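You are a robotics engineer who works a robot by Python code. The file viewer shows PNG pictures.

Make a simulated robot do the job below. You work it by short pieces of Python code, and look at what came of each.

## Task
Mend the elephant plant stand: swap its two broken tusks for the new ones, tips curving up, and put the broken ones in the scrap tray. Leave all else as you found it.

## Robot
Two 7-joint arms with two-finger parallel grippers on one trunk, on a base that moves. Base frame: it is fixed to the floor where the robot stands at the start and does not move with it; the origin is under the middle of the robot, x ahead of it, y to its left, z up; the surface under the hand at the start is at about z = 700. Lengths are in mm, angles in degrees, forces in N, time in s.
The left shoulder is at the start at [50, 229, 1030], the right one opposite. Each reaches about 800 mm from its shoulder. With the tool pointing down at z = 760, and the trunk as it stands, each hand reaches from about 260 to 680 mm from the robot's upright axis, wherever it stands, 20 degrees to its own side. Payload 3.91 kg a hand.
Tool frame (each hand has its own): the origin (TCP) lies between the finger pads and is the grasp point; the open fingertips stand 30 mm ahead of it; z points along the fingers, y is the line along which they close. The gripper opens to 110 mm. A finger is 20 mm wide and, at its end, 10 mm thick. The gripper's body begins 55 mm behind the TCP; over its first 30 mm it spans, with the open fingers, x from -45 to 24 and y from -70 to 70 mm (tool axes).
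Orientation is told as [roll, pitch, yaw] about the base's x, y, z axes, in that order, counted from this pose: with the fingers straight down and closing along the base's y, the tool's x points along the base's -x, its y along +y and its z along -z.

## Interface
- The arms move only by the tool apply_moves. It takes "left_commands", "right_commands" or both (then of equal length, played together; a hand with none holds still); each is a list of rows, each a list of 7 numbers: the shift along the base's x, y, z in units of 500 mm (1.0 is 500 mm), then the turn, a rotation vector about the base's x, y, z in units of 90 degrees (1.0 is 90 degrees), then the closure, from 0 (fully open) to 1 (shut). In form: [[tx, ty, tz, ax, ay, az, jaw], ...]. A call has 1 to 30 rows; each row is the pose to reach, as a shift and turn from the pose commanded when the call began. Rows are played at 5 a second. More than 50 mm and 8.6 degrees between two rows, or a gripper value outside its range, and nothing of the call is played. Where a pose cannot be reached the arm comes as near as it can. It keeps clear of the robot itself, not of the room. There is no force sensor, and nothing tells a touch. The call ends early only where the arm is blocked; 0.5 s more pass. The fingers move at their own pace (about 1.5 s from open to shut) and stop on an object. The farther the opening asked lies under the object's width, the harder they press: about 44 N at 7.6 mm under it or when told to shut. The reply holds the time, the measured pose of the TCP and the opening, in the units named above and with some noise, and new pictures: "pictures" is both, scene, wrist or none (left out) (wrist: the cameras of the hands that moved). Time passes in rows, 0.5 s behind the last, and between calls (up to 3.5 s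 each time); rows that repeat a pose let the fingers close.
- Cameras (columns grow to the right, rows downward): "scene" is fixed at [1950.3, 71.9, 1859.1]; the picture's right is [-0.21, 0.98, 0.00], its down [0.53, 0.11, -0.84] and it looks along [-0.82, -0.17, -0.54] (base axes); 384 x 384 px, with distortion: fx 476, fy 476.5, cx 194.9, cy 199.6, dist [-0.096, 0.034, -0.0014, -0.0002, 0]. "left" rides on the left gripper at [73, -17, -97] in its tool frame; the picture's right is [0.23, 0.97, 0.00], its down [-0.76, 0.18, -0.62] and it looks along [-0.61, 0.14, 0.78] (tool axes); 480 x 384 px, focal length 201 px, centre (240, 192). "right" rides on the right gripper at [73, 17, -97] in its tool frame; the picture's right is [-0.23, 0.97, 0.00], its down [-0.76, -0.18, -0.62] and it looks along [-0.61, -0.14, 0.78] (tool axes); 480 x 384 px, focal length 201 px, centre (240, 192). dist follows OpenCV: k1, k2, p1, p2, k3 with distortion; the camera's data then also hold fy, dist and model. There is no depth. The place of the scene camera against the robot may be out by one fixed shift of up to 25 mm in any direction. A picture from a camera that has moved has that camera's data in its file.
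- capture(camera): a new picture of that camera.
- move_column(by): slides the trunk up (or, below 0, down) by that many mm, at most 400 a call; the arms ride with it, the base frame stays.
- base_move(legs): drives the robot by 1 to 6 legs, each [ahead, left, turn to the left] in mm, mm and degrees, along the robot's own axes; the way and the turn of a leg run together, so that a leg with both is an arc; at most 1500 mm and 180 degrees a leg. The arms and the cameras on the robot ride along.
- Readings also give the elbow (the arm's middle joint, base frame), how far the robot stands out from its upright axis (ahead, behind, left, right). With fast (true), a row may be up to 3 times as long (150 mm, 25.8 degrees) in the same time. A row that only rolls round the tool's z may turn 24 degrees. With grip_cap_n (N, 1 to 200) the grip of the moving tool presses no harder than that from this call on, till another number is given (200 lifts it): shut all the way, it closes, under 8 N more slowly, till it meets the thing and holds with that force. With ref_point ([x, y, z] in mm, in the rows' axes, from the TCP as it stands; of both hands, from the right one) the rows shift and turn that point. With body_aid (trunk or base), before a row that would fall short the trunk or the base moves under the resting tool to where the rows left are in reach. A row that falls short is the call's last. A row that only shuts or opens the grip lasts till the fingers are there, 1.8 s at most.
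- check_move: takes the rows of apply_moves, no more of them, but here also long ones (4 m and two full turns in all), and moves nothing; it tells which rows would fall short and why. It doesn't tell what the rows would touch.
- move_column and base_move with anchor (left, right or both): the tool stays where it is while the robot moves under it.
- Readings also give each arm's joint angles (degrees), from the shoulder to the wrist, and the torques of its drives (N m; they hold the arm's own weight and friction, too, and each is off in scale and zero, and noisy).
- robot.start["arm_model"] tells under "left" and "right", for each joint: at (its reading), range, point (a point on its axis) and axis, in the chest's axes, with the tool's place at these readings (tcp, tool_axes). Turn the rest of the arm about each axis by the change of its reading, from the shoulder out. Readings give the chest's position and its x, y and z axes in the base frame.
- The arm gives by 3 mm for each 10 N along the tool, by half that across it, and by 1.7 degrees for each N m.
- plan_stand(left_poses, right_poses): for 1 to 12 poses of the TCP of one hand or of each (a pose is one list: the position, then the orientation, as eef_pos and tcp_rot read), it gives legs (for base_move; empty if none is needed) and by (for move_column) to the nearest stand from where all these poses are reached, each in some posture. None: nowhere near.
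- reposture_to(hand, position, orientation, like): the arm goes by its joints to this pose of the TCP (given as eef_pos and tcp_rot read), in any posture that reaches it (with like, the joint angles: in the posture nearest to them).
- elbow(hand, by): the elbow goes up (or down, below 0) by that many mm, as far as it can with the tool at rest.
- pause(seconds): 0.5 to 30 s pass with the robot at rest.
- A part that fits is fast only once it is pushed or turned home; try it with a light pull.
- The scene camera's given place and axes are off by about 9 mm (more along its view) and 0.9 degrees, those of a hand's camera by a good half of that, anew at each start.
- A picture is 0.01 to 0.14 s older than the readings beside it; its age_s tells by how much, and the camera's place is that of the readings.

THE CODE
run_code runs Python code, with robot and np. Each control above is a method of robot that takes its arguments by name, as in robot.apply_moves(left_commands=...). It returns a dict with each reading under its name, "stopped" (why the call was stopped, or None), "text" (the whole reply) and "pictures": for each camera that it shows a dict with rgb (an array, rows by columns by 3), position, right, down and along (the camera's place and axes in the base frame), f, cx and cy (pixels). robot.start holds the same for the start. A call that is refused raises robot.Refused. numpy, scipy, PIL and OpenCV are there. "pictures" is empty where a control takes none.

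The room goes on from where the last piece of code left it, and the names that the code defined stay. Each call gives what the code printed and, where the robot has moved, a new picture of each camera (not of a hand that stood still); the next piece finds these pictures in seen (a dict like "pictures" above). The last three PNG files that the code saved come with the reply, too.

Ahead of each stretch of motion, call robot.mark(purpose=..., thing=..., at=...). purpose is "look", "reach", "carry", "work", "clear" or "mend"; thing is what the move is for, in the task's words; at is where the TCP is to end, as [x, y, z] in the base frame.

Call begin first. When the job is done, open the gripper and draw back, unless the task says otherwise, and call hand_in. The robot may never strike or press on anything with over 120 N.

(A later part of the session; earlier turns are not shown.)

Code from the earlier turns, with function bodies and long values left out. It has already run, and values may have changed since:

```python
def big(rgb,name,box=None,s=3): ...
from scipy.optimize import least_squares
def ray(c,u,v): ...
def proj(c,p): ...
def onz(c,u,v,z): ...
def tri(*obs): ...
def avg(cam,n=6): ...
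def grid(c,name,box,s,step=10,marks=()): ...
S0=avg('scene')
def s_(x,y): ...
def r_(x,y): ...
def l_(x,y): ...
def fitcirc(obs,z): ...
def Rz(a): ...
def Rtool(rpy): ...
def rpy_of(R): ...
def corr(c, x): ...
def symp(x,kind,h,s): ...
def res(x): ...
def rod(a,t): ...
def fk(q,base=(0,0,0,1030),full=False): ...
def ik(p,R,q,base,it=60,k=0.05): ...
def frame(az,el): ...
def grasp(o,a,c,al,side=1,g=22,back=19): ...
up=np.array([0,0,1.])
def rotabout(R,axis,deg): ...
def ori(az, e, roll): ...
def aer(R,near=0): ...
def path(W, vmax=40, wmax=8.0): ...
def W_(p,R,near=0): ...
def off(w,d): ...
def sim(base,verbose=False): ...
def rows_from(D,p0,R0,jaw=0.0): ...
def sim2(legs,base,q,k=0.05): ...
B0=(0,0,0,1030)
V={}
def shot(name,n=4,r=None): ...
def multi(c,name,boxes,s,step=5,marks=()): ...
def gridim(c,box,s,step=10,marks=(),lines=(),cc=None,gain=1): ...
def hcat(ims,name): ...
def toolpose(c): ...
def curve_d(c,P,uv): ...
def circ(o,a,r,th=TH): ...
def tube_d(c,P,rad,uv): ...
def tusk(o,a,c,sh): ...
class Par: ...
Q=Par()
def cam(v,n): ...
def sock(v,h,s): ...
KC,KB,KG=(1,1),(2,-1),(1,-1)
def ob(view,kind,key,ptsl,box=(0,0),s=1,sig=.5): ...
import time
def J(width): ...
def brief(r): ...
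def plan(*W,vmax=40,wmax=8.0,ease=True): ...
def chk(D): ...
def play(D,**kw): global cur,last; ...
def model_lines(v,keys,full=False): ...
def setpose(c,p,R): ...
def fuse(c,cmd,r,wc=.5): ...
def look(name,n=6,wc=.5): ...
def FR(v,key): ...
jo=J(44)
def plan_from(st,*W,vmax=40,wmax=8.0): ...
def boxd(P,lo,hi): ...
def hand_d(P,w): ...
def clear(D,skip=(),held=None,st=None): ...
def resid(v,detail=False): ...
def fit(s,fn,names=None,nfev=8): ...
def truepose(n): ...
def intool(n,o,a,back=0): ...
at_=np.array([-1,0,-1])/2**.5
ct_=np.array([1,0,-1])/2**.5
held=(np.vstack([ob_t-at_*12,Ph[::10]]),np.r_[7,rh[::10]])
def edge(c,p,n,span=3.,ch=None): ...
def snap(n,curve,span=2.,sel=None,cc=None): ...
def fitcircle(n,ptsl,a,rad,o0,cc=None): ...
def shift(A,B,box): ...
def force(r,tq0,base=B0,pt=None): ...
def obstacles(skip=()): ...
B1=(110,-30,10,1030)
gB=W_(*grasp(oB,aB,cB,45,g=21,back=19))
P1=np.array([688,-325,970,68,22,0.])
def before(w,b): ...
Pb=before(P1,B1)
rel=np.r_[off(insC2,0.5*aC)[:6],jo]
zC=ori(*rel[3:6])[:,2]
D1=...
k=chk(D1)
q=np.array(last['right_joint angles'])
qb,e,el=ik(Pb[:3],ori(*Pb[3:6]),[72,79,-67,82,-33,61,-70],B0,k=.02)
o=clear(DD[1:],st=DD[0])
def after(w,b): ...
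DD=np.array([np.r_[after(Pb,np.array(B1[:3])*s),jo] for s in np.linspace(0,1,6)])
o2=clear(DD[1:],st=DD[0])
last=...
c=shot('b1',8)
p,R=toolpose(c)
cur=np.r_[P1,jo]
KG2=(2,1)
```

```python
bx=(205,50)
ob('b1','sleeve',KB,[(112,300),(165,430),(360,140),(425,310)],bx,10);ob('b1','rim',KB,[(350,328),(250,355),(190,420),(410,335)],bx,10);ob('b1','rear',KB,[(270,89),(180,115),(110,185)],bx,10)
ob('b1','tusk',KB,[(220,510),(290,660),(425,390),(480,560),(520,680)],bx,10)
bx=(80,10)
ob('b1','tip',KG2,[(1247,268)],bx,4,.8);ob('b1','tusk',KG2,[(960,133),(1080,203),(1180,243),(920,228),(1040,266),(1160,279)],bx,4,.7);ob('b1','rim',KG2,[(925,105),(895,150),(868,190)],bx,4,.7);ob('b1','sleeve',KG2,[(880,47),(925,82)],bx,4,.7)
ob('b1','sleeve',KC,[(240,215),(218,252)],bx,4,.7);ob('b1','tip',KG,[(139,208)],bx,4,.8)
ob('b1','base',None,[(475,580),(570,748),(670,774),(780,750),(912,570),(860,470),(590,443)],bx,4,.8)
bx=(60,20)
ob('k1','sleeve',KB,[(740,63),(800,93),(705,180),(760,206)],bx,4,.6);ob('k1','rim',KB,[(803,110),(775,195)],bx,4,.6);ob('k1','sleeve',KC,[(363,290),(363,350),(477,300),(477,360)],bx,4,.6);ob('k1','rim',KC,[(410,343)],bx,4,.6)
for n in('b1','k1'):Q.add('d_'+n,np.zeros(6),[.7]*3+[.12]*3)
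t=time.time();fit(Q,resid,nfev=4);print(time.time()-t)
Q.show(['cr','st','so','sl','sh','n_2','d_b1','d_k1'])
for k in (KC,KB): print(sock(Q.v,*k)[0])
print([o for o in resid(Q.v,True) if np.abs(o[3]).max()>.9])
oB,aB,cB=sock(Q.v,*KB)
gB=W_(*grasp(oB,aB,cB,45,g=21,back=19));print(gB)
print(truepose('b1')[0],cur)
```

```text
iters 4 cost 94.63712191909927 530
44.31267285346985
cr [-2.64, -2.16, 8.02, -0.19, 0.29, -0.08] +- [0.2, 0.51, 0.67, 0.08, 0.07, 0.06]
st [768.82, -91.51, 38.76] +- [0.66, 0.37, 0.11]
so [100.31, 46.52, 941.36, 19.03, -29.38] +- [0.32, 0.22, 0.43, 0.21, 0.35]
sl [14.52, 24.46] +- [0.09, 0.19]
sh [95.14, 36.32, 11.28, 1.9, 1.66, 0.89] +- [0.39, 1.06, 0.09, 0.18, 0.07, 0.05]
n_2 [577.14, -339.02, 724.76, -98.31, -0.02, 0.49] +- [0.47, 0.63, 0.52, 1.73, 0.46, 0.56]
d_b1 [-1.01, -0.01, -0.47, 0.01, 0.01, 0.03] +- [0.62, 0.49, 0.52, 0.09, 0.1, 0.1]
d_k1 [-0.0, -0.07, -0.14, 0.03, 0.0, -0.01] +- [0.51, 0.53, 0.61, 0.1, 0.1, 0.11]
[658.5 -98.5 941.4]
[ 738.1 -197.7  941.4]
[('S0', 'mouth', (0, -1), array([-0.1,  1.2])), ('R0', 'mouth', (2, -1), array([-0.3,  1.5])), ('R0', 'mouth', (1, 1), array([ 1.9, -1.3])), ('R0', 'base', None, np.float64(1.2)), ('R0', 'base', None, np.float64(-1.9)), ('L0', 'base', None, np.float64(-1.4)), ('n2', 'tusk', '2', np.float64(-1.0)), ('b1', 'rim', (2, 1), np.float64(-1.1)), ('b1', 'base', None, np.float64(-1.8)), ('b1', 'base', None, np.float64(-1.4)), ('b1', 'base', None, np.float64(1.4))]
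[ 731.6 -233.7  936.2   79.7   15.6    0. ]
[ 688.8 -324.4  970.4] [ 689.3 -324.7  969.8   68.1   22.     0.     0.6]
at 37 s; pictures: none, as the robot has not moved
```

```python
cur[:3]=(truepose('b1')[0]+P1[:3])/2
zB=ori(*gB[3:6])[:,2]
D=plan(np.r_[off(gB,-45*zB),J(42)],np.r_[gB,J(36)],vmax=17);print(D);o=clear(D);k=chk(D)
if 'every row' in k['text']:
    r=play(D)
    c=look('b2',8)
    hcat([gridim(V['b2'],(190,80,300,220),5,10,lines=model_lines(Q.v,[KB]),cc=cam(Q.v,'b2')),gridim(V['c3'],(190,80,300,220),5,10)],'a.png')
```

```text
[[ 699.2 -314.9  964.7   72.2   19.8    0.     0.6]
 [ 709.  -303.8  959.3   75.8   17.8    0.     0.6]
 [ 717.3 -291.6  954.1   78.5   16.3    0.     0.6]
 [ 723.3 -278.1  948.9   79.7   15.6    0.     0.6]
 [ 727.4 -263.7  944.1   79.7   15.6    0.     0.6]
 [ 730.3 -248.9  939.9   79.7   15.6    0.     0.6]
 [ 731.6 -233.7  936.2   79.7   15.6    0.     0.7]]
clearance {'t2-1': (7, 6), 't2+1': (58, 6), 'head': (32, 6)}
every row is in reach
t 39.3 stop None pos [733.4, -233.2, 934.7] rot [0.4, 74.6, -99.7] w 36.0
 q [71.5, 60.6, -68.2, 68.0, -28.2, 65.6, -80.9] tq [8.18, 2.86, 9.61, 1.19, 0.71, -0.25, -0.06] elb [406.3, -475.1, 981.7] chest [111.3, -29.1, 1026.6]
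 err [ 1.8  0.5 -1.5] [ 0.2 -0.1  0.2]
b2 cam-cmd [0.7 0.8 0.5] [ 0.1 -0.2  0. ]
at 39 s; pictures: scene, right, a.png
```

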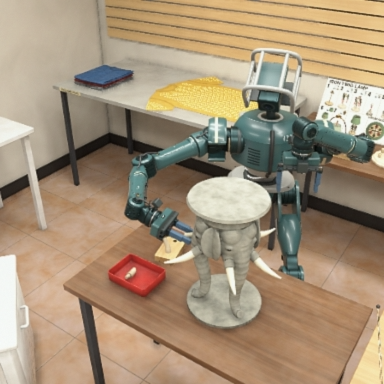

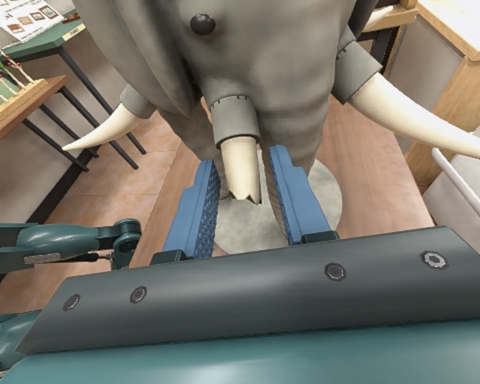

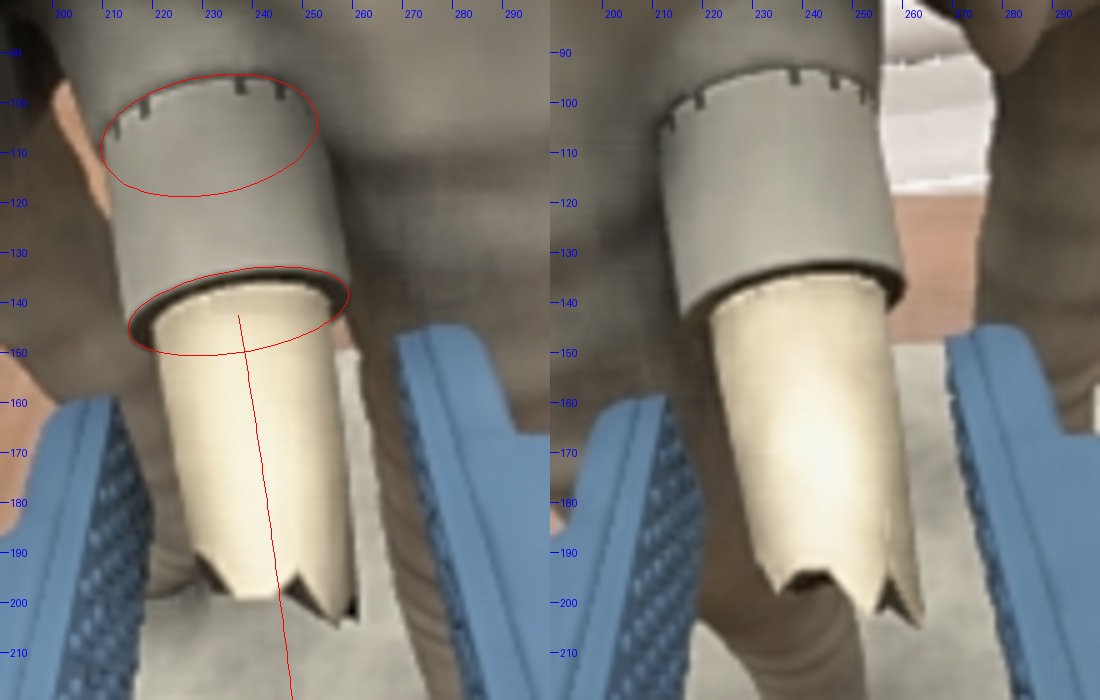

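```python
w=cur.copy();w[6]=1
r=play(np.array([w]));gB_used=cur.copy();aB_used=aB.copy()
c=look('b3',8)
robot.mark(purpose='work',thing='second broken tusk: pull it out of its socket',at=[float(v) for v in cur[:3]+42*aB])
D=np.array([off(gB_used,d*aB) for d in(2.5,5.5,10,17,25,34,42)])
r=play(D)
c=look('b4',8)
L=[circ(oB,aB,Q.v['sl'][0]),circ(oB,aB,7.23),circ(oB-24.4*aB,aB,Q.v['sl'][0])]
hcat([gridim(V['b4'],(195,30,275,210),5,5,lines=L,cc=cam(Q.v,'b4')),gridim(V['b4'],(195,30,275,210),5,5),gridim(V['c6'],(195,30,275,210),5,5)],'a.png')
S4=avg('scene');print('stand shift px',shift(S0,S4,(195,230,285,335)))
```

```text
t 40.1 stop None pos [733.0, -233.3, 934.9] rot [1.4, 74.6, -99.0] w 19.9
 q [71.5, 60.6, -68.2, 68.1, -28.2, 65.6, -81.1] tq [7.98, 2.56, 9.68, 0.62, 0.76, -0.64, 0.09] elb [406.3, -475.1, 981.7] chest [111.2, -29.0, 1026.6]
 err [ 1.4  0.4 -1.3] [ 0.2 -0.4 -0.1]
b3 cam-cmd [-0.3  1.2 -0.1] [ 0.1 -0.5  0.2]
t 42.0 stop None pos [727.9, -269.5, 915.9] rot [0.6, 74.6, -99.7] w 19.9
 q [68.3, 62.7, -67.0, 64.6, -26.4, 70.0, -85.5] tq [8.16, 2.66, 8.97, 1.62, 0.75, -0.19, -0.03] elb [396.9, -483.3, 976.9] chest [111.3, -29.0, 1026.6]
 err [2.8 0.3 0.3] [ 0.2 -0.2 -0. ]
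b4 cam-cmd [ 2.1 -0.1  1.8] [ 0.1 -0.2 -0. ]
stand shift px ([-0.05000000074505806, -0.019999999552965164], 0.972)
at 42 s; pictures: scene, right, a.png
```

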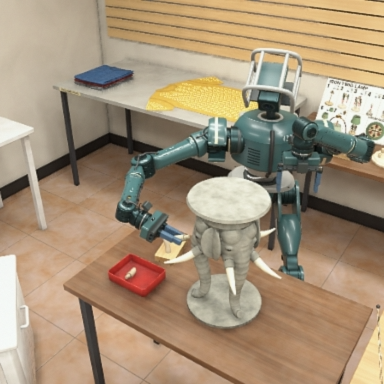

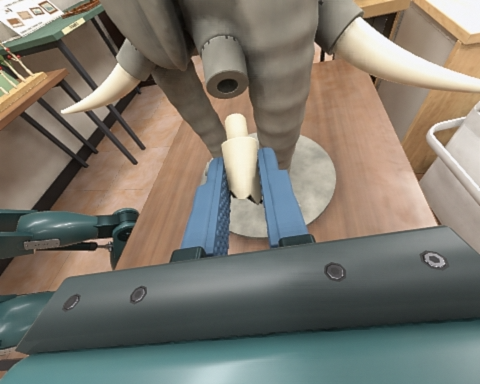

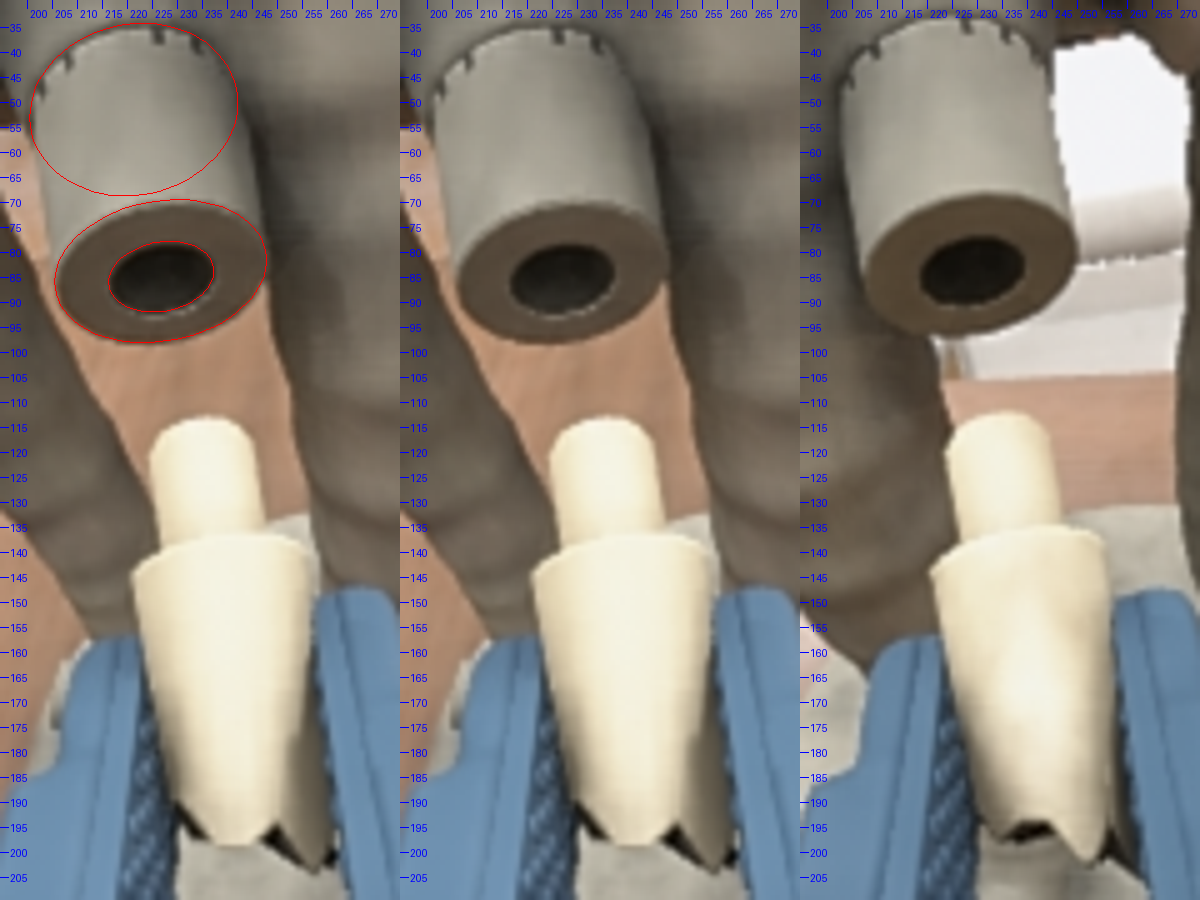

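```python
print('stub1',onz(cam(Q.v,'k1'),408,157,712),onz(cam(Q.v,'k1'),411,183,712))
zt_=ori(62,50,0)[:,2]
trB=np.r_[np.array([738,-395,722.])-19*zt_,62,50,0,1]
STUB=set()
D=plan(np.r_[724,-310,890,78,20,0,1],np.r_[725,-385,815,68,40,0,1],off(trB,[0,-1,30]),trB,vmax=30);print(D)
hs=(held[0][:6],held[1][:6])
o=clear(D,skip=('t2-1',),held=hs);k=chk(D)
if 'every row' in k['text']:
    robot.mark(purpose='carry',thing='second broken tusk to the scrap tray',at=[float(v) for v in trB[:3]])
    r=play(D)
    c=look('t2');gridim(c,(60,40,420,300),3,20).save('a.png')
    S5=avg('scene');gridim(S5,(90,170,230,320),6,10).save('b.png')
```

```text
stub1 [ 753.1 -453.   712. ] [ 693.9 -436.8  712. ]
[[ 724.2 -295.4  900.3   78.8   18.     0.     1. ]
 [ 724.  -319.5  882.6   77.3   21.6    0.     1. ]
 [ 724.1 -342.4  863.4   74.9   26.7    0.     1. ]
 [ 724.4 -363.7  842.5   71.8   32.8    0.     1. ]
 [ 724.9 -382.3  819.1   68.5   39.     0.     1. ]
 [ 728.2 -397.9  794.3   64.7   45.6    0.     1. ]
 [ 732.3 -406.8  766.4   62.    50.     0.     1. ]
 [ 732.3 -405.8  736.6   62.    50.     0.     1. ]]
clearance {'held-head': (52, 0), 'tray': (10, 7), 'held-tray': (18, 7), 'table': (8, 7), 'held-table': (10, 7)}
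every row is in reach
t 44.1 stop None pos [733.2, -404.2, 736.8] rot [0.3, 40.2, -117.5] w 19.9
 q [67.8, 64.1, -83.2, 53.5, -48.2, 60.4, -80.5] tq [7.09, 3.41, 7.88, -0.28, 0.48, -0.27, -0.08] elb [388.4, -486.8, 966.1] chest [110.6, -28.8, 1021.1]
 err [0.9 1.6 0.2] [ 0.1 -0.3  0.3]
t2 cam-cmd [1.6 0.2 0.3] [ 0.1 -0.4  0.4]
at 44 s; pictures: scene, right, a.png, b.png
```

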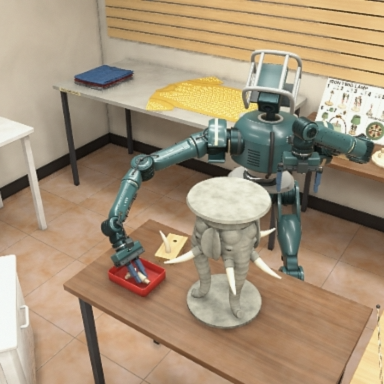

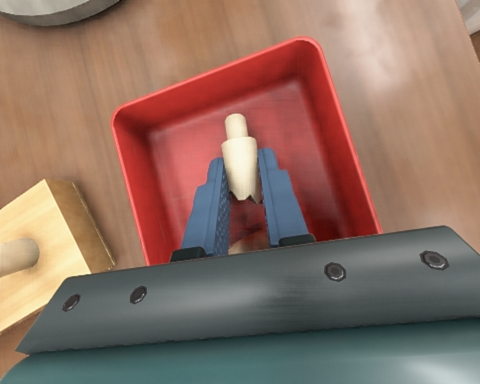

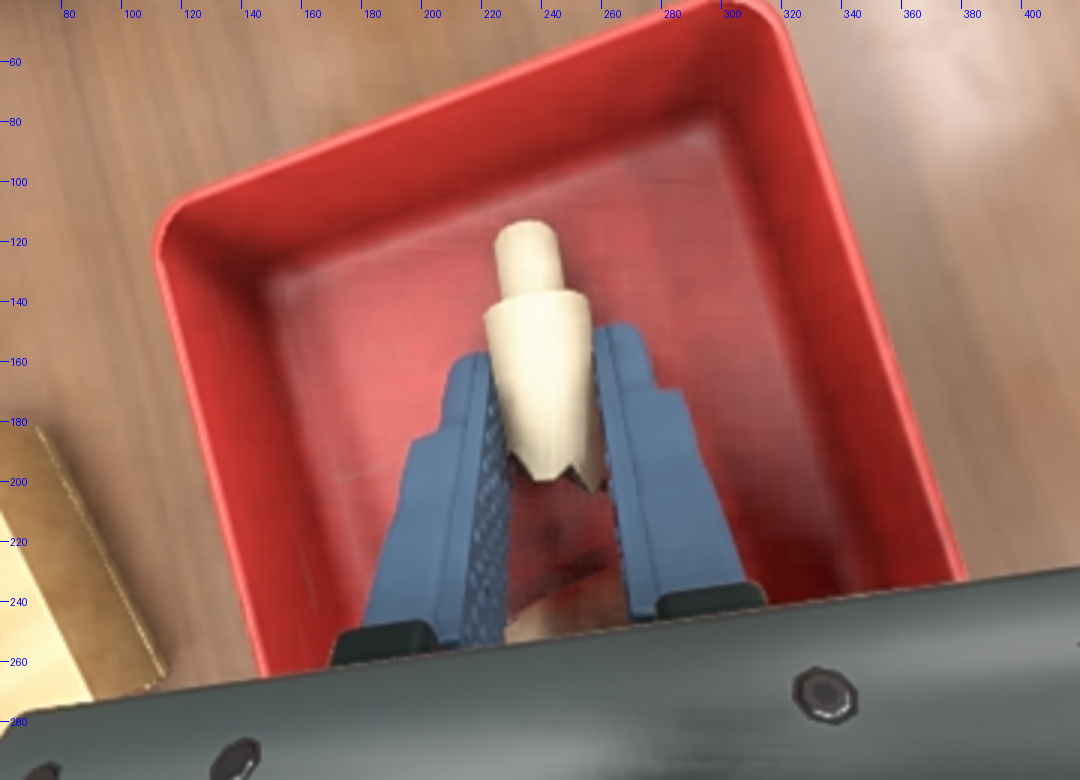

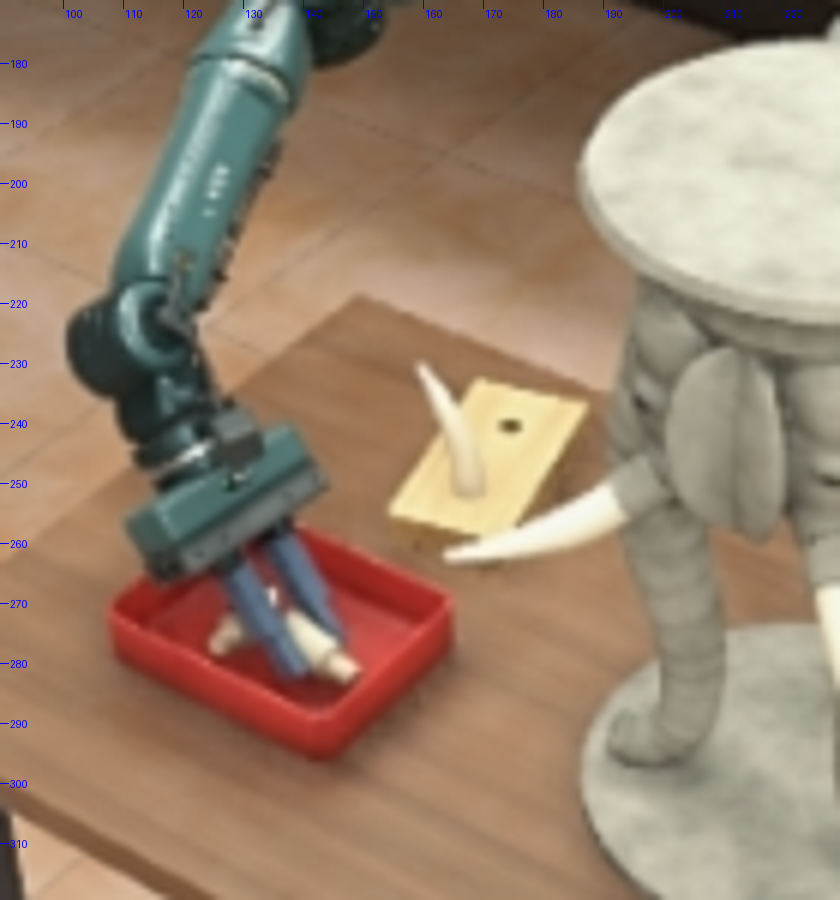

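```python
o2=Q.v['n_2'][:3].copy();c2_=frame(-97.4,0)[0]
g2=W_(*grasp(o2,up,c2_,45,g=21,back=19.5),180);g2[:3]+=[-.6,-.5,0];z2=ori(*g2[3:])[:,2];print(g2)
rel=cur.copy();rel[6]=jo
D=plan_from(rel,np.r_[cur[:3]+[-8,-16,55],63,50,10,jo],np.r_[650,-445,838,72,48,88,jo],np.r_[off(g2,-105*z2+[14,0,0])-[0,0,0,2,0,14],jo],np.r_[off(g2,-72*z2),jo],np.r_[off(g2,-45*z2),jo],vmax=30)
print(len(D));o=clear(D,skip=('t2-1',),st=rel);k=chk(D)
if 'every row' in k['text'] and min(v[0] for n,v in o.items() if n not in('table','tray'))>8:
    robot.mark(purpose='clear',thing='second broken tusk in the scrap tray',at=[float(v) for v in cur[:3]])
    play(np.array([rel]))
    robot.mark(purpose='reach',thing='second new tusk',at=[float(v) for v in g2[:3]])
    r=play(D)
    c=look('m1',8)
    bl=np.array([Q.v['p_'+n] for n in('bnr','bnl','bfl','bfr','bnr')])
    gridim(c,(150,40,420,260),4.5,10,lines=model_lines(Q.v,['2'])+[bl,circ(o2,up,11.28),circ(Q.v['n_1'][:3],up,7.4)],cc=cam(Q.v,'m1')).save('a.png')
    gridim(c,(150,40,420,260),4.5,10).save('b.png')
```

```text
[ 574.8 -353.2  759.6   82.6   45.   180. ]
23
clearance {'new2': (15, 22), 'tray': (18, 0), 'table': (17, 0)}
every row is in reach
t 44.8 stop None pos [734.3, -406.0, 736.6] rot [0.3, 40.2, -117.5] w 44.5
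 q [68.1, 64.2, -83.2, 53.4, -48.3, 60.6, -80.5] tq [6.95, 3.85, 7.95, -0.16, 0.5, -0.18, -0.04] elb [387.0, -486.9, 966.0] chest [112.0, -31.0, 1019.6]
 err [ 2.  -0.2  0. ] [ 0.1 -0.3  0.3]
t 49.9 stop None pos [572.4, -384.7, 790.9] rot [0.0, -44.9, 82.8] w 44.5
 q [71.0, 90.7, -88.5, 91.1, -42.4, 65.3, 89.7] tq [3.87, 3.38, 9.71, -0.31, 0.51, 0.12, -0.11] elb [269.9, -549.0, 1014.6] chest [111.9, -30.9, 1019.6]
 err [ 1.7  0.  -0.5] [-0.1  0.   0.2]
m1 cam-cmd [1.  0.9 2.4] [-0.   0.1  0.2]
at 50 s; pictures: scene, right, a.png, b.png
```

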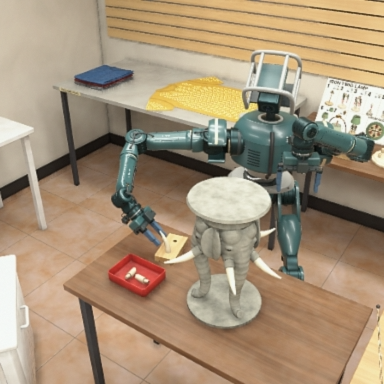

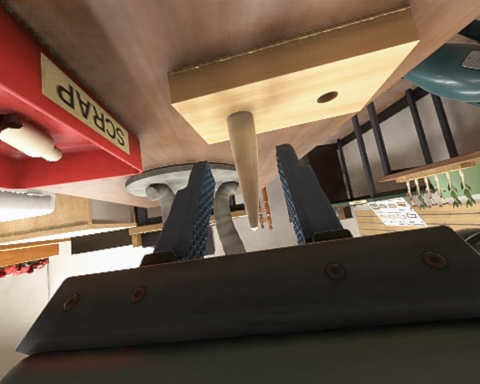

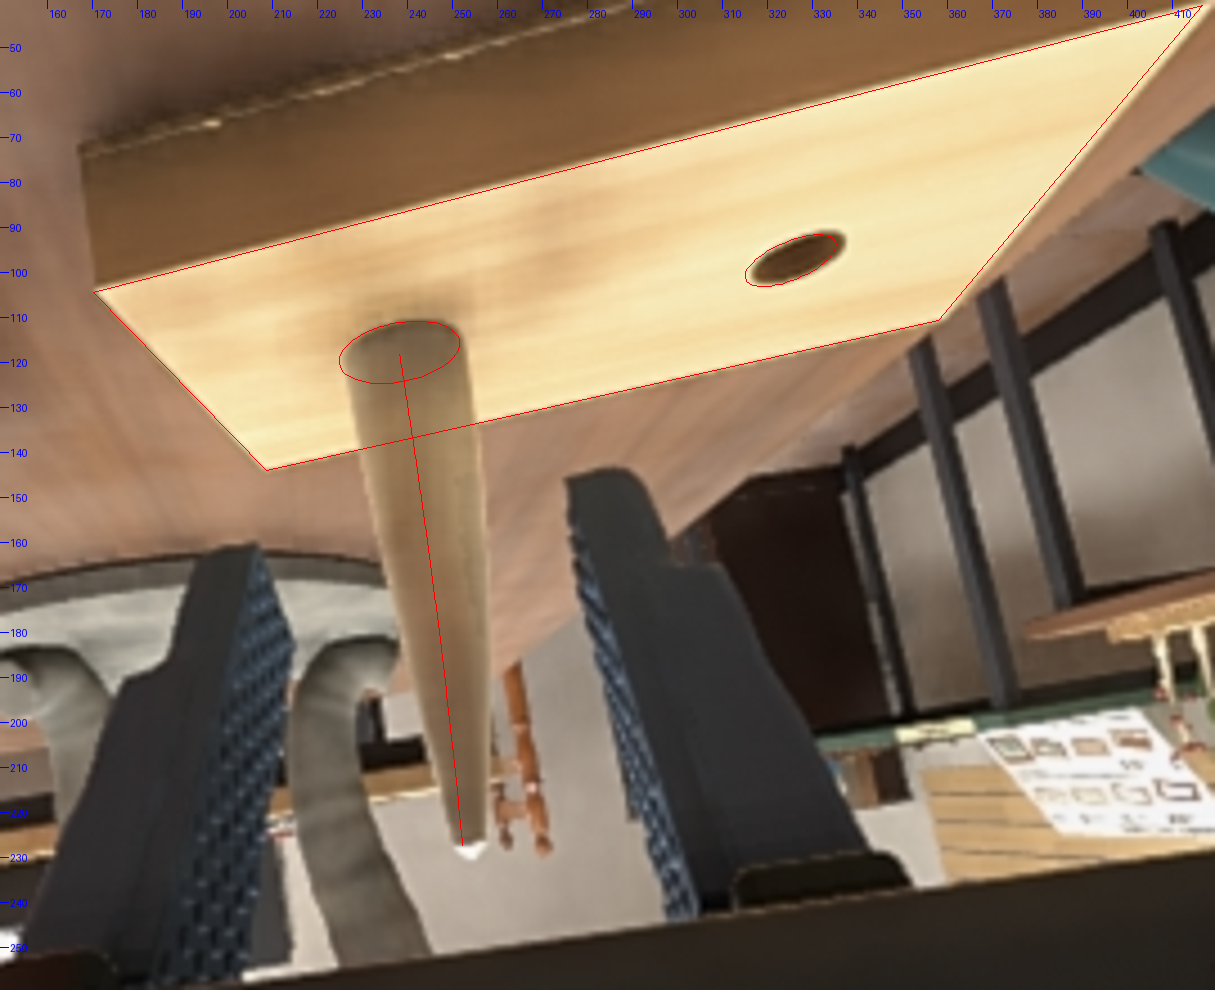

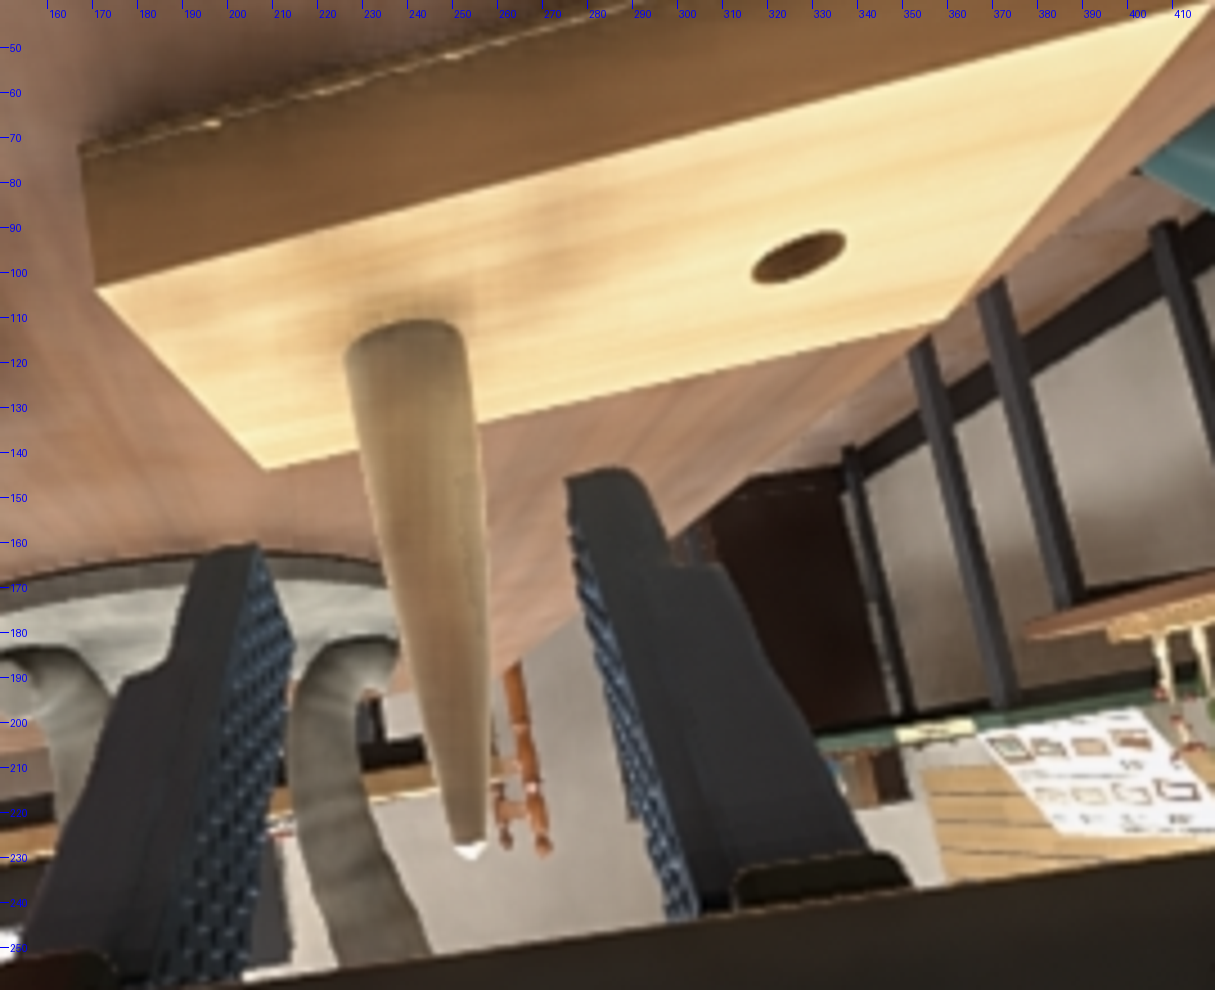

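```python
g2[:3]+=[-.3,0,0]
D=plan(np.r_[g2,J(36)],vmax=12);k=chk(np.vstack([D,np.r_[off(g2,[0,0,40]),1]]))
r=play(D)
c=look('m2',8)
hcat([gridim(V[n],(190,100,300,260),5,10,gain=1.4) for n in('m2','n2')],'a.png')
print(shift(V['n2'],V['m2'],(218,128,262,200)))
```

```text
every row is in reach
t 51.1 stop None pos [576.1, -352.6, 759.6] rot [0.1, -44.9, 82.8] w 35.5
 q [68.0, 87.1, -90.2, 92.9, -42.7, 58.2, 89.9] tq [3.94, 3.44, 9.01, 0.12, 0.49, -0.07, -0.08] elb [285.7, -545.5, 1006.1] chest [112.0, -30.9, 1019.6]
 err [1.6 0.6 0. ] [-0.1  0.1  0.3]
m2 cam-cmd [1.1 0.9 0.4] [-0.2  0.1  0.2]
([-0.5600000023841858, -0.699999988079071], 0.842)
at 51 s; pictures: scene, right, a.png
```

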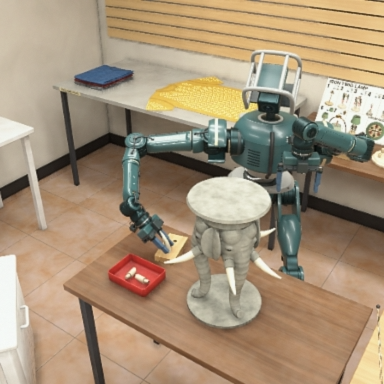

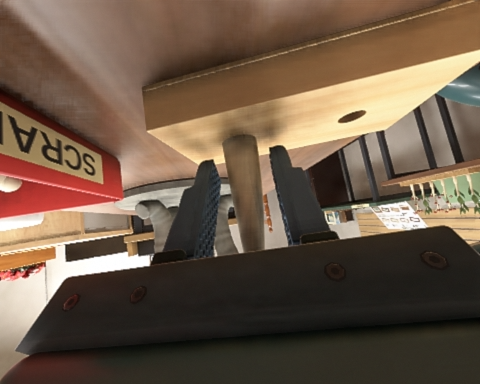

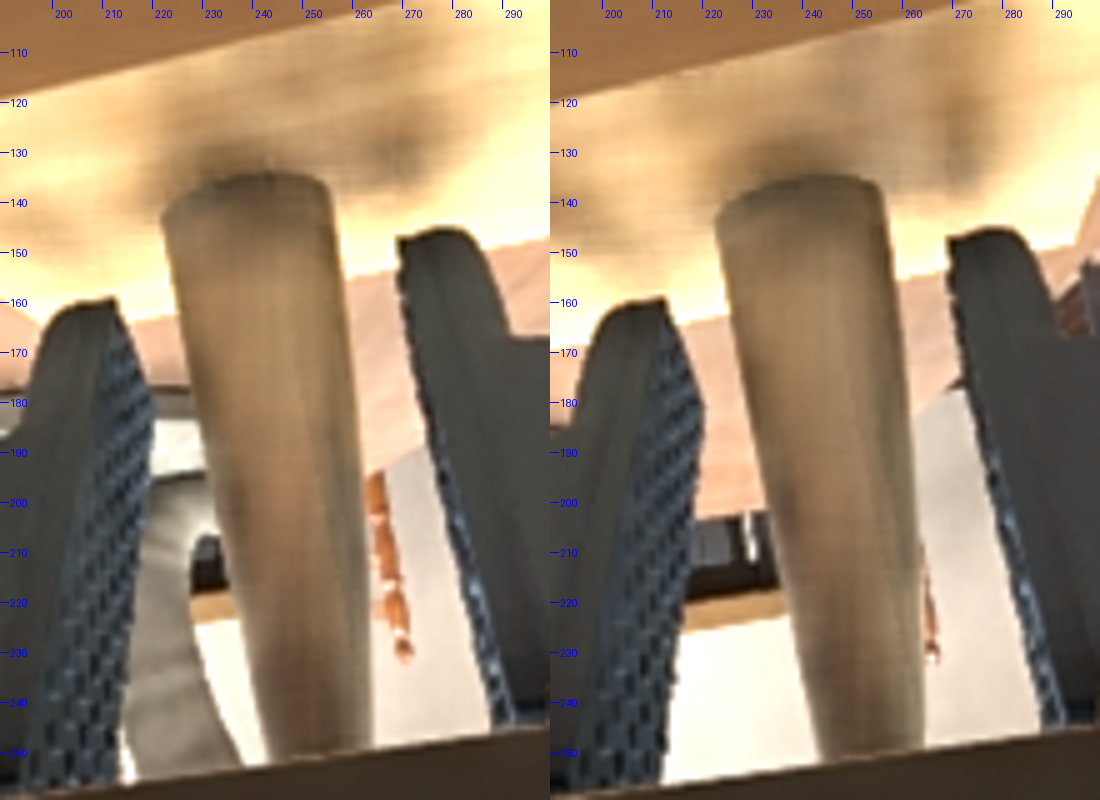

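```python
w=cur.copy();w[6]=1
r=play(np.array([w]));g2_used=cur.copy()
c=look('m3',8)
robot.mark(purpose='carry',thing='second new tusk to the empty socket',at=[float(v) for v in gB_used[:3]])
r=play(plan(off(cur,[0,0,40]),vmax=10))
c=look('m4',8)
hcat([gridim(V[n],(205,70,275,255),6,5,gain=g) for n,g in(('m4',1.3),('n4',1.3))],'a.png')
np.set_printoptions(precision=2)
def pegmeas(n,dv):
    c=V[n];o=[]
    for rows_,xl,xr in((range(121,132),lambda y:223.5+(y-119)*.17,lambda y:244.5+(y-119)*.16),(range(144,149),lambda y:221+(y-144)*.2,lambda y:255.7+(y-144)*.1)):
        l=np.array([edge(c,(xl(y),y+dv),(1,0),2.5)[0] for y in rows_]);rr=np.array([edge(c,(xr(y),y+dv),(1,0),2.5)[0] for y in rows_])
        o+=[l.mean(),rr.mean(),(rr-l).mean()]
    o+=[np.mean([edge(c,(x,112+dv),(0,1))[1] for x in range(232,238)])]
    print(n,np.array(o))
for n,dv in(('n4',-1.3),('m4',-1.3),('c6',0),('b4',1)):pegmeas(n,dv)
def holein(n,o,a,rads,full=True):
    cc=corr(V[n],Q.v['cr']);E=[snap(n,circ(o,a,rads[0])[:-1:2],cc=cc,span=2.5,sel=lambda p:full or p[1]<proj(cc,o)[1]+3)]
    if len(rads)>1:
        ctr=proj(cc,o);E.append(snap(n,circ(o,a,rads[1])[:-1:2],cc=cc,span=2.5,sel=lambda p:p[1]<ctr[1]-(p[0]-ctr[0])*.15+1))
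    o_,sd=fitcircle(n,E,a,rads,o);p,R=toolpose(V[n]);q=R.T@(o_-p)
    print(n,'d',o_-o,'sd %.2f'%sd,'tool y %.2f'%q[1],'a,c %.2f %.2f'%(q@at_,q@ct_),'model %.2f %.2f'%((R.T@(o-p))@at_,(R.T@(o-p))@ct_),'axis',np.degrees(np.arcsin([(R.T@a)@ct_,(R.T@a)[1]])))
    return q
holein('n4',Q.v['n_1'][:3],up,[7.5]);holein('m4',Q.v['n_2'][:3],up,[7.5])
oC,aC,cC=sock(Q.v,*KC)
holein('c6',oC,aC,[7.23,14.5]);holein('b4',oB,aB,[7.23,14.5]);holein('i1',oC,aC,[7.23,14.5],False)
def blockpose(n,name):
    # camera shift from the block's three top edges and corners
    cc=corr(V[n],Q.v['cr']);B=[Q.v['p_'+k] for k in('bnr','bnl','bfl','bfr','bnr')];obs=[]
    for a,b in zip(B,B[1:]):
        Ln=np.linspace(a,b,40)[3:-3];q=proj(cc,Ln);ok=(q[:,0]>5)&(q[:,0]<474)&(q[:,1]>5)
        if ok.sum()>3:
            for uv in snap(n,Ln[ok],cc=cc,span=3): obs.append((a,b,uv))
    f=least_squares(lambda d:[curve_d(cc,np.array([a,b])+d,uv) for a,b,uv in obs],np.zeros(3),loss='cauchy',f_scale=.3)
    p,R=toolpose(V[n]);q=R.T@(Q.v[name][:3]+f.x-p);print(n,'block',f.x,'y %.2f a,c %.2f %.2f'%(q[1],q@at_,q@ct_))
for n,k in(('n3','n_1'),('n4','n_1'),('m3','n_2'),('m4','n_2')):blockpose(n,k)
```

```text
t 51.6 stop None pos [576.1, -352.7, 759.5] rot [0.1, -44.9, 82.8] w 20.4
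 q [68.0, 87.1, -90.2, 92.9, -42.7, 58.2, 89.9] tq [4.09, 3.33, 8.87, 0.2, 0.51, 0.02, -0.04] elb [285.7, -545.5, 1006.1] chest [112.0, -31.0, 1019.6]
 err [ 1.6  0.5 -0.1] [-0.1  0.1  0.3]
m3 cam-cmd [1.  0.8 0.3] [-0.2  0.1  0.2]
t 52.8 stop None pos [575.1, -352.9, 800.2] rot [0.2, -44.8, 82.6] w 20.3
 q [70.9, 89.6, -86.4, 95.6, -45.0, 62.6, 95.7] tq [4.4, 3.04, 9.67, 0.1, 0.6, 0.02, -0.08] elb [275.7, -545.2, 1015.5] chest [112.0, -30.9, 1019.6]
 err [0.6 0.3 0.6] [-0.2  0.2  0.1]
m4 cam-cmd [ 0.8 -0.1 -0.3] [-0.2  0.1  0.2]
n4 [224.62 245.03  20.41 220.9  256.02  35.12 110.89]
m4 [224.93 244.99  20.06 221.09 255.91  34.82 112.24]
c6 [224.58 245.73  21.16 221.05 255.78  34.73 112.15]
b4 [224.69 246.36  21.67 221.22 257.82  36.6  113.2 ]
n4 d [-0.27 -0.77  0.97] sd 0.08 tool y 0.60 a,c -74.24 -13.35 model -75.21 -14.16 axis [ 0.04 -0.01]
m4 d [-1.29 -0.84 -0.17] sd 0.08 tool y 0.61 a,c -75.02 -13.43 model -74.85 -14.43 axis [0.1  0.05]
c6 d [-0.16  0.03 -0.05] sd 0.53 tool y 0.52 a,c -75.64 -12.95 model -75.81 -12.98 axis [-0.23  0.12]
b4 d [ 0.14  0.02 -0.38] sd 0.51 tool y -1.05 a,c -75.78 -14.25 model -75.93 -13.90 axis [ 0.1  -0.03]
i1 d [0.23 0.11 0.26] sd 0.36 tool y -0.09 a,c -62.48 -14.70 model -62.16 -14.82 axis [-0.03  0.27]
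n3 block [-0.07 -0.88 -0.11] y 0.52 a,c -35.33 -12.66
n4 block [0.27 0.45 0.09] y 0.22 a,c -75.12 -14.64
m3 block [-0.78 -1.32  0.45] y 0.34 a,c -34.38 -12.63
m4 block [-0.94 -0.75 -0.1 ] y 0.27 a,c -74.96 -13.56
at 53 s; pictures: scene, right, a.png
```

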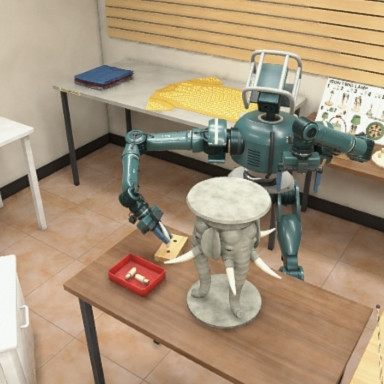

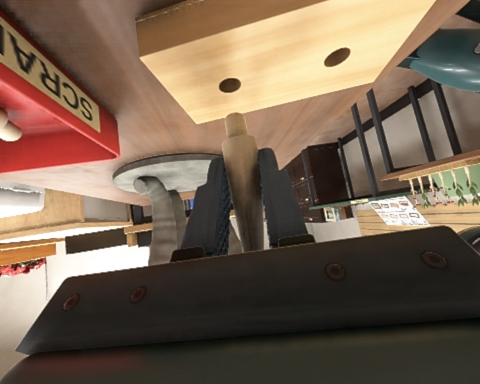

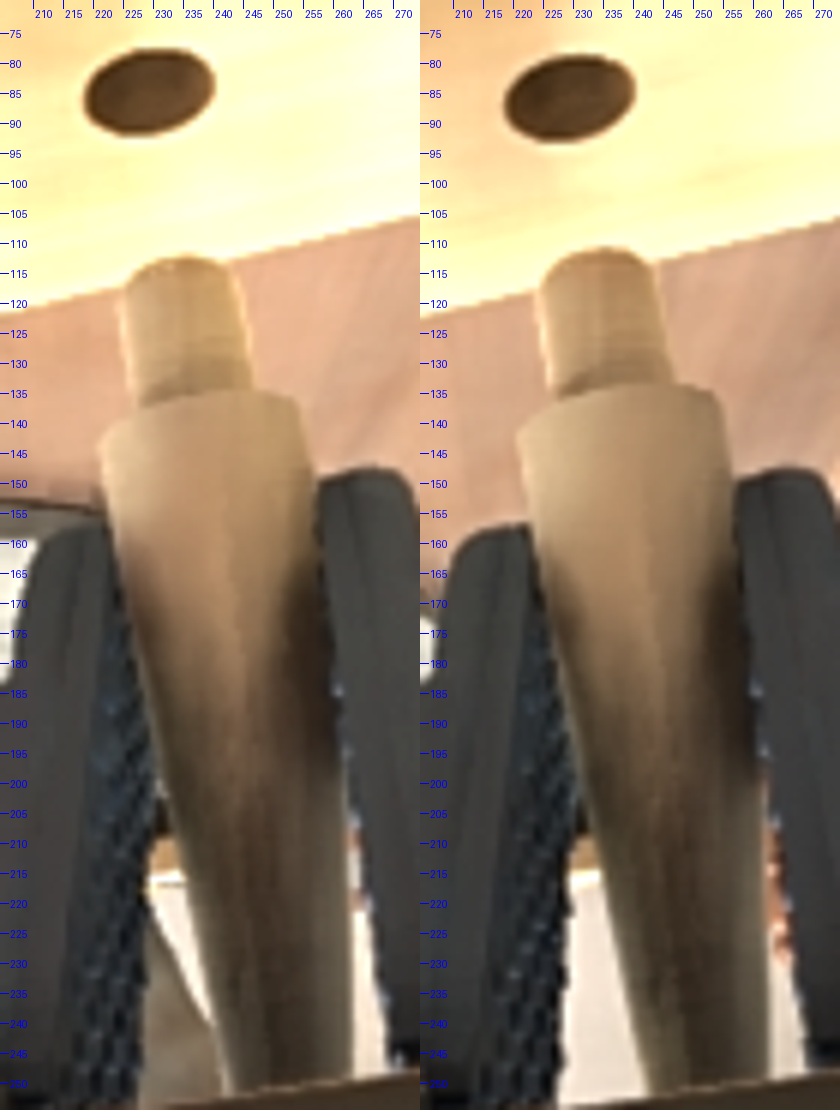

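```python
np.set_printoptions(precision=1)
GONE=('new1','new2')
RB=ori(*gB_used[3:6])
insB=off(gB_used,-1.2*RB[:,1]-.4*cB+.2*aB);print(insB)
D=plan(np.r_[585,-356,835,82.5,43,170,1],np.r_[655,-345,885,81,29,85,1],off(insB,62*aB+[-8,0,0])+[0,0,0,0,1,7,0],off(insB,45*aB),vmax=30)
D=np.vstack([D,off(insB,33*aB),off(insB,27*aB)])
o=clear(D,skip=('t2-1',),held=held);k=chk(D);print(len(D))
if 'every row' in k['text'] and min(v[0] for v in o.values())>20:
    r=play(D)
    c=look('j1',8)
    np.set_printoptions(precision=2);pegmeas('j1',0);pegmeas('i1',-1.5)
    qj=holein('j1',oB,aB,[7.23,14.5],False)
    hcat([gridim(V['j1'],(195,45,275,175),6,5,lines=L,cc=cam(Q.v,'j1')),gridim(V['i1'],(195,45,275,175),6,5)],'a.png')
```

```text
[ 730.4 -233.5  935.7   79.7   15.6    0.     1. ]
clearance {'head': (53, 24), 'held-head': (31, 24), 'held-table': (56, 0)}
every row is in reach
25
t 58.2 stop None pos [728.4, -256.6, 922.4] rot [0.2, 74.3, -100.2] w 20.3
 q [66.8, 61.6, -62.1, 66.5, -30.6, 69.2, -81.4] tq [7.39, 3.52, 9.64, 1.7, 0.88, -0.31, -0.05] elb [396.8, -481.1, 965.5] chest [110.3, -29.3, 1021.1]
 err [ 2.2  0.1 -0.1] [-0.1 -0.  -0.1]
j1 cam-cmd [2.3 1.1 0.4] [-0.1  0.  -0. ]
j1 [224.86 246.23  21.37 221.21 256.29  35.07 111.64]
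i1 [224.53 246.09  21.56 220.86 256.06  35.2  110.36]
j1 d [-0.18 -1.28 -0.04] sd 0.57 tool y 0.17 a,c -60.03 -12.23 model -61.18 -12.83 axis [-0.05  0.03]
at 58 s; pictures: scene, right, a.png
```

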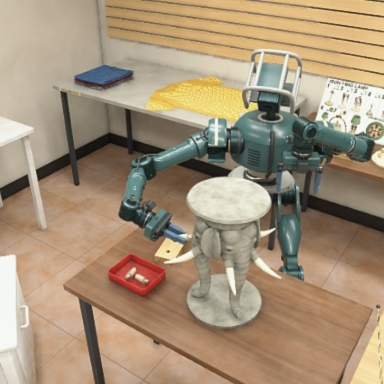

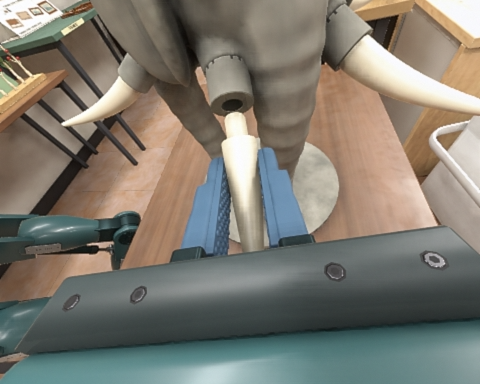

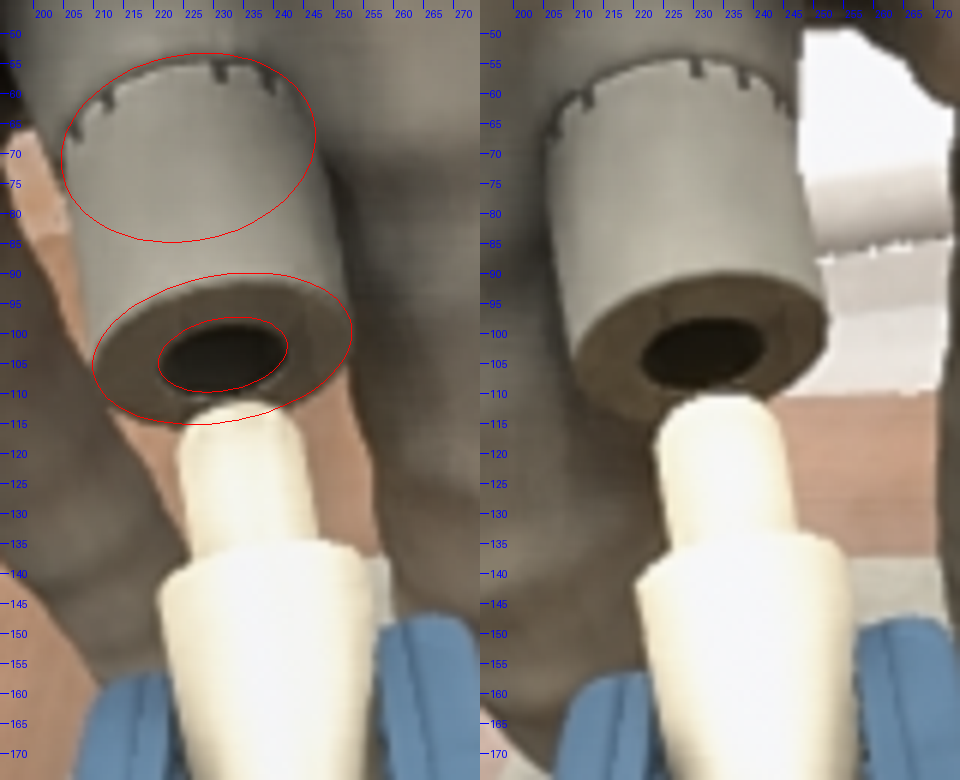

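```python
np.set_printoptions(precision=1)
insB2=off(insB,1.3*cB-.4*RB[:,1]+.3*aB)
robot.mark(purpose='work',thing='second new tusk: push it home in the socket',at=[float(v) for v in insB2[:3]])
D=np.array([off(insB2,d*aB) for d in(23,19.5,16,12.5,9)])
r=play(D)
c=look('j2',8);pegmeas('j2',0)
hcat([gridim(V[n],(195,65,275,195),6,5) for n in('j2','i2')],'a.png')
```

```text
t 60.2 stop None pos [730.1, -241.4, 931.3] rot [-0.1, 74.2, -100.5] w 20.3
 q [67.9, 60.9, -62.2, 68.2, -31.7, 67.3, -79.0] tq [7.74, 3.27, 9.98, 2.19, 0.9, 0.28, -0.12] elb [403.3, -476.0, 969.5] chest [110.5, -29.3, 1021.1]
 err [ 1.6  0.6 -1. ] [-0.2  0.1 -0.1]
j2 cam-cmd [ 1.5  0.6 -0.4] [-0.1  0.  -0.2]
j2 [224.8 245.9  21.1 221.2 256.6  35.4 113.8]
at 60 s; pictures: scene, right, a.png
```

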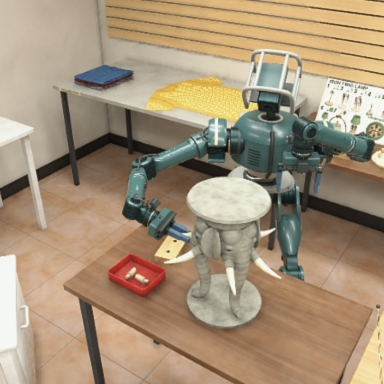

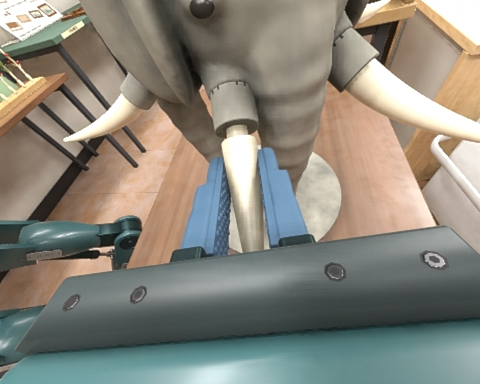

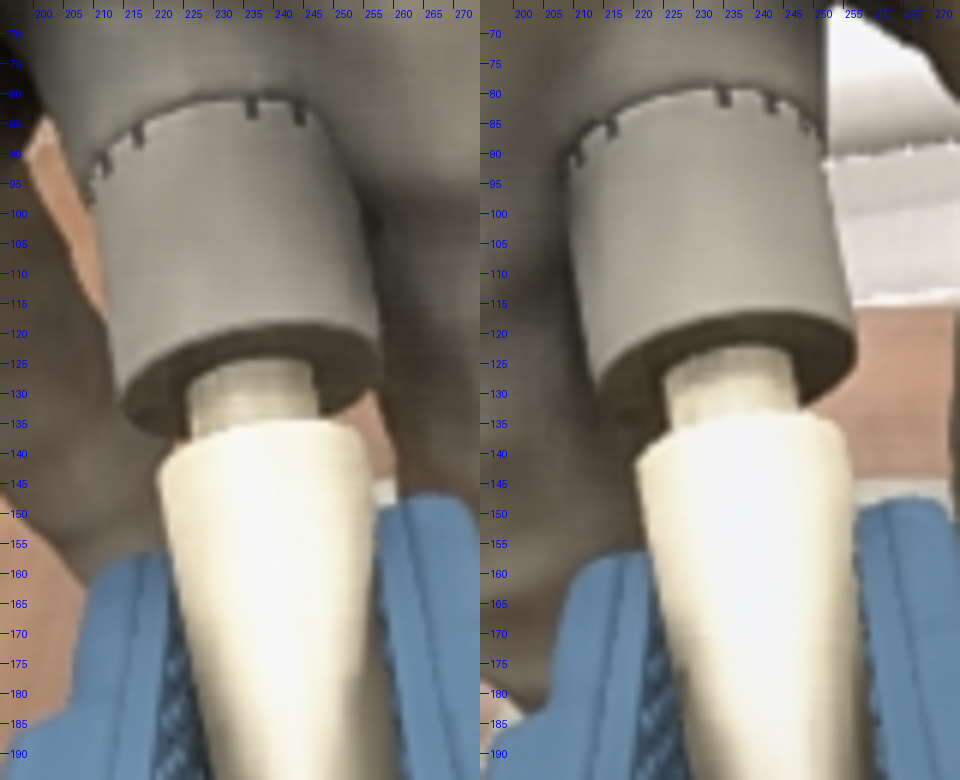

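```python
tqB=np.array([7.8,3.0,9.6,1.6,.8,-.15,-.06]);B1a=(110.5,-29.3,10.05,1021)
r=play(np.array([off(insB2,d*aB) for d in(6,3,1,-.7,-2)]))
F=force(last,tqB,B1a);print('push',F,F@aB,F@cB)
c=look('j3',8)
hcat([gridim(V[n],(205,85,270,165),7,5) for n in('j3','b3')],'a.png')
S6=avg('scene');print('stand shift px',shift(S0,S6,(195,230,285,335)))
```

```text
t 61.6 stop None pos [732.4, -233.8, 935.8] rot [0.7, 74.3, -99.9] w 19.9
 q [68.3, 60.3, -62.1, 68.9, -32.3, 66.2, -78.2] tq [9.33, 1.73, 11.14, 2.92, 1.3, 0.48, -0.24] elb [404.4, -473.8, 968.3] chest [110.8, -29.7, 1021.1]
 err [ 2.2 -1.2 -1.9] [-0.1 -0.2 -0.3]
push [-3.2  1.3  2.4] -1.8125688170237682 1.6784100676662732
j3 cam-cmd [ 1.5 -1.9 -2.5] [-0.1 -0.2 -0.3]
stand shift px ([-0.03999999910593033, -0.029999999329447746], 0.97)
at 62 s; pictures: scene, right, a.png
```

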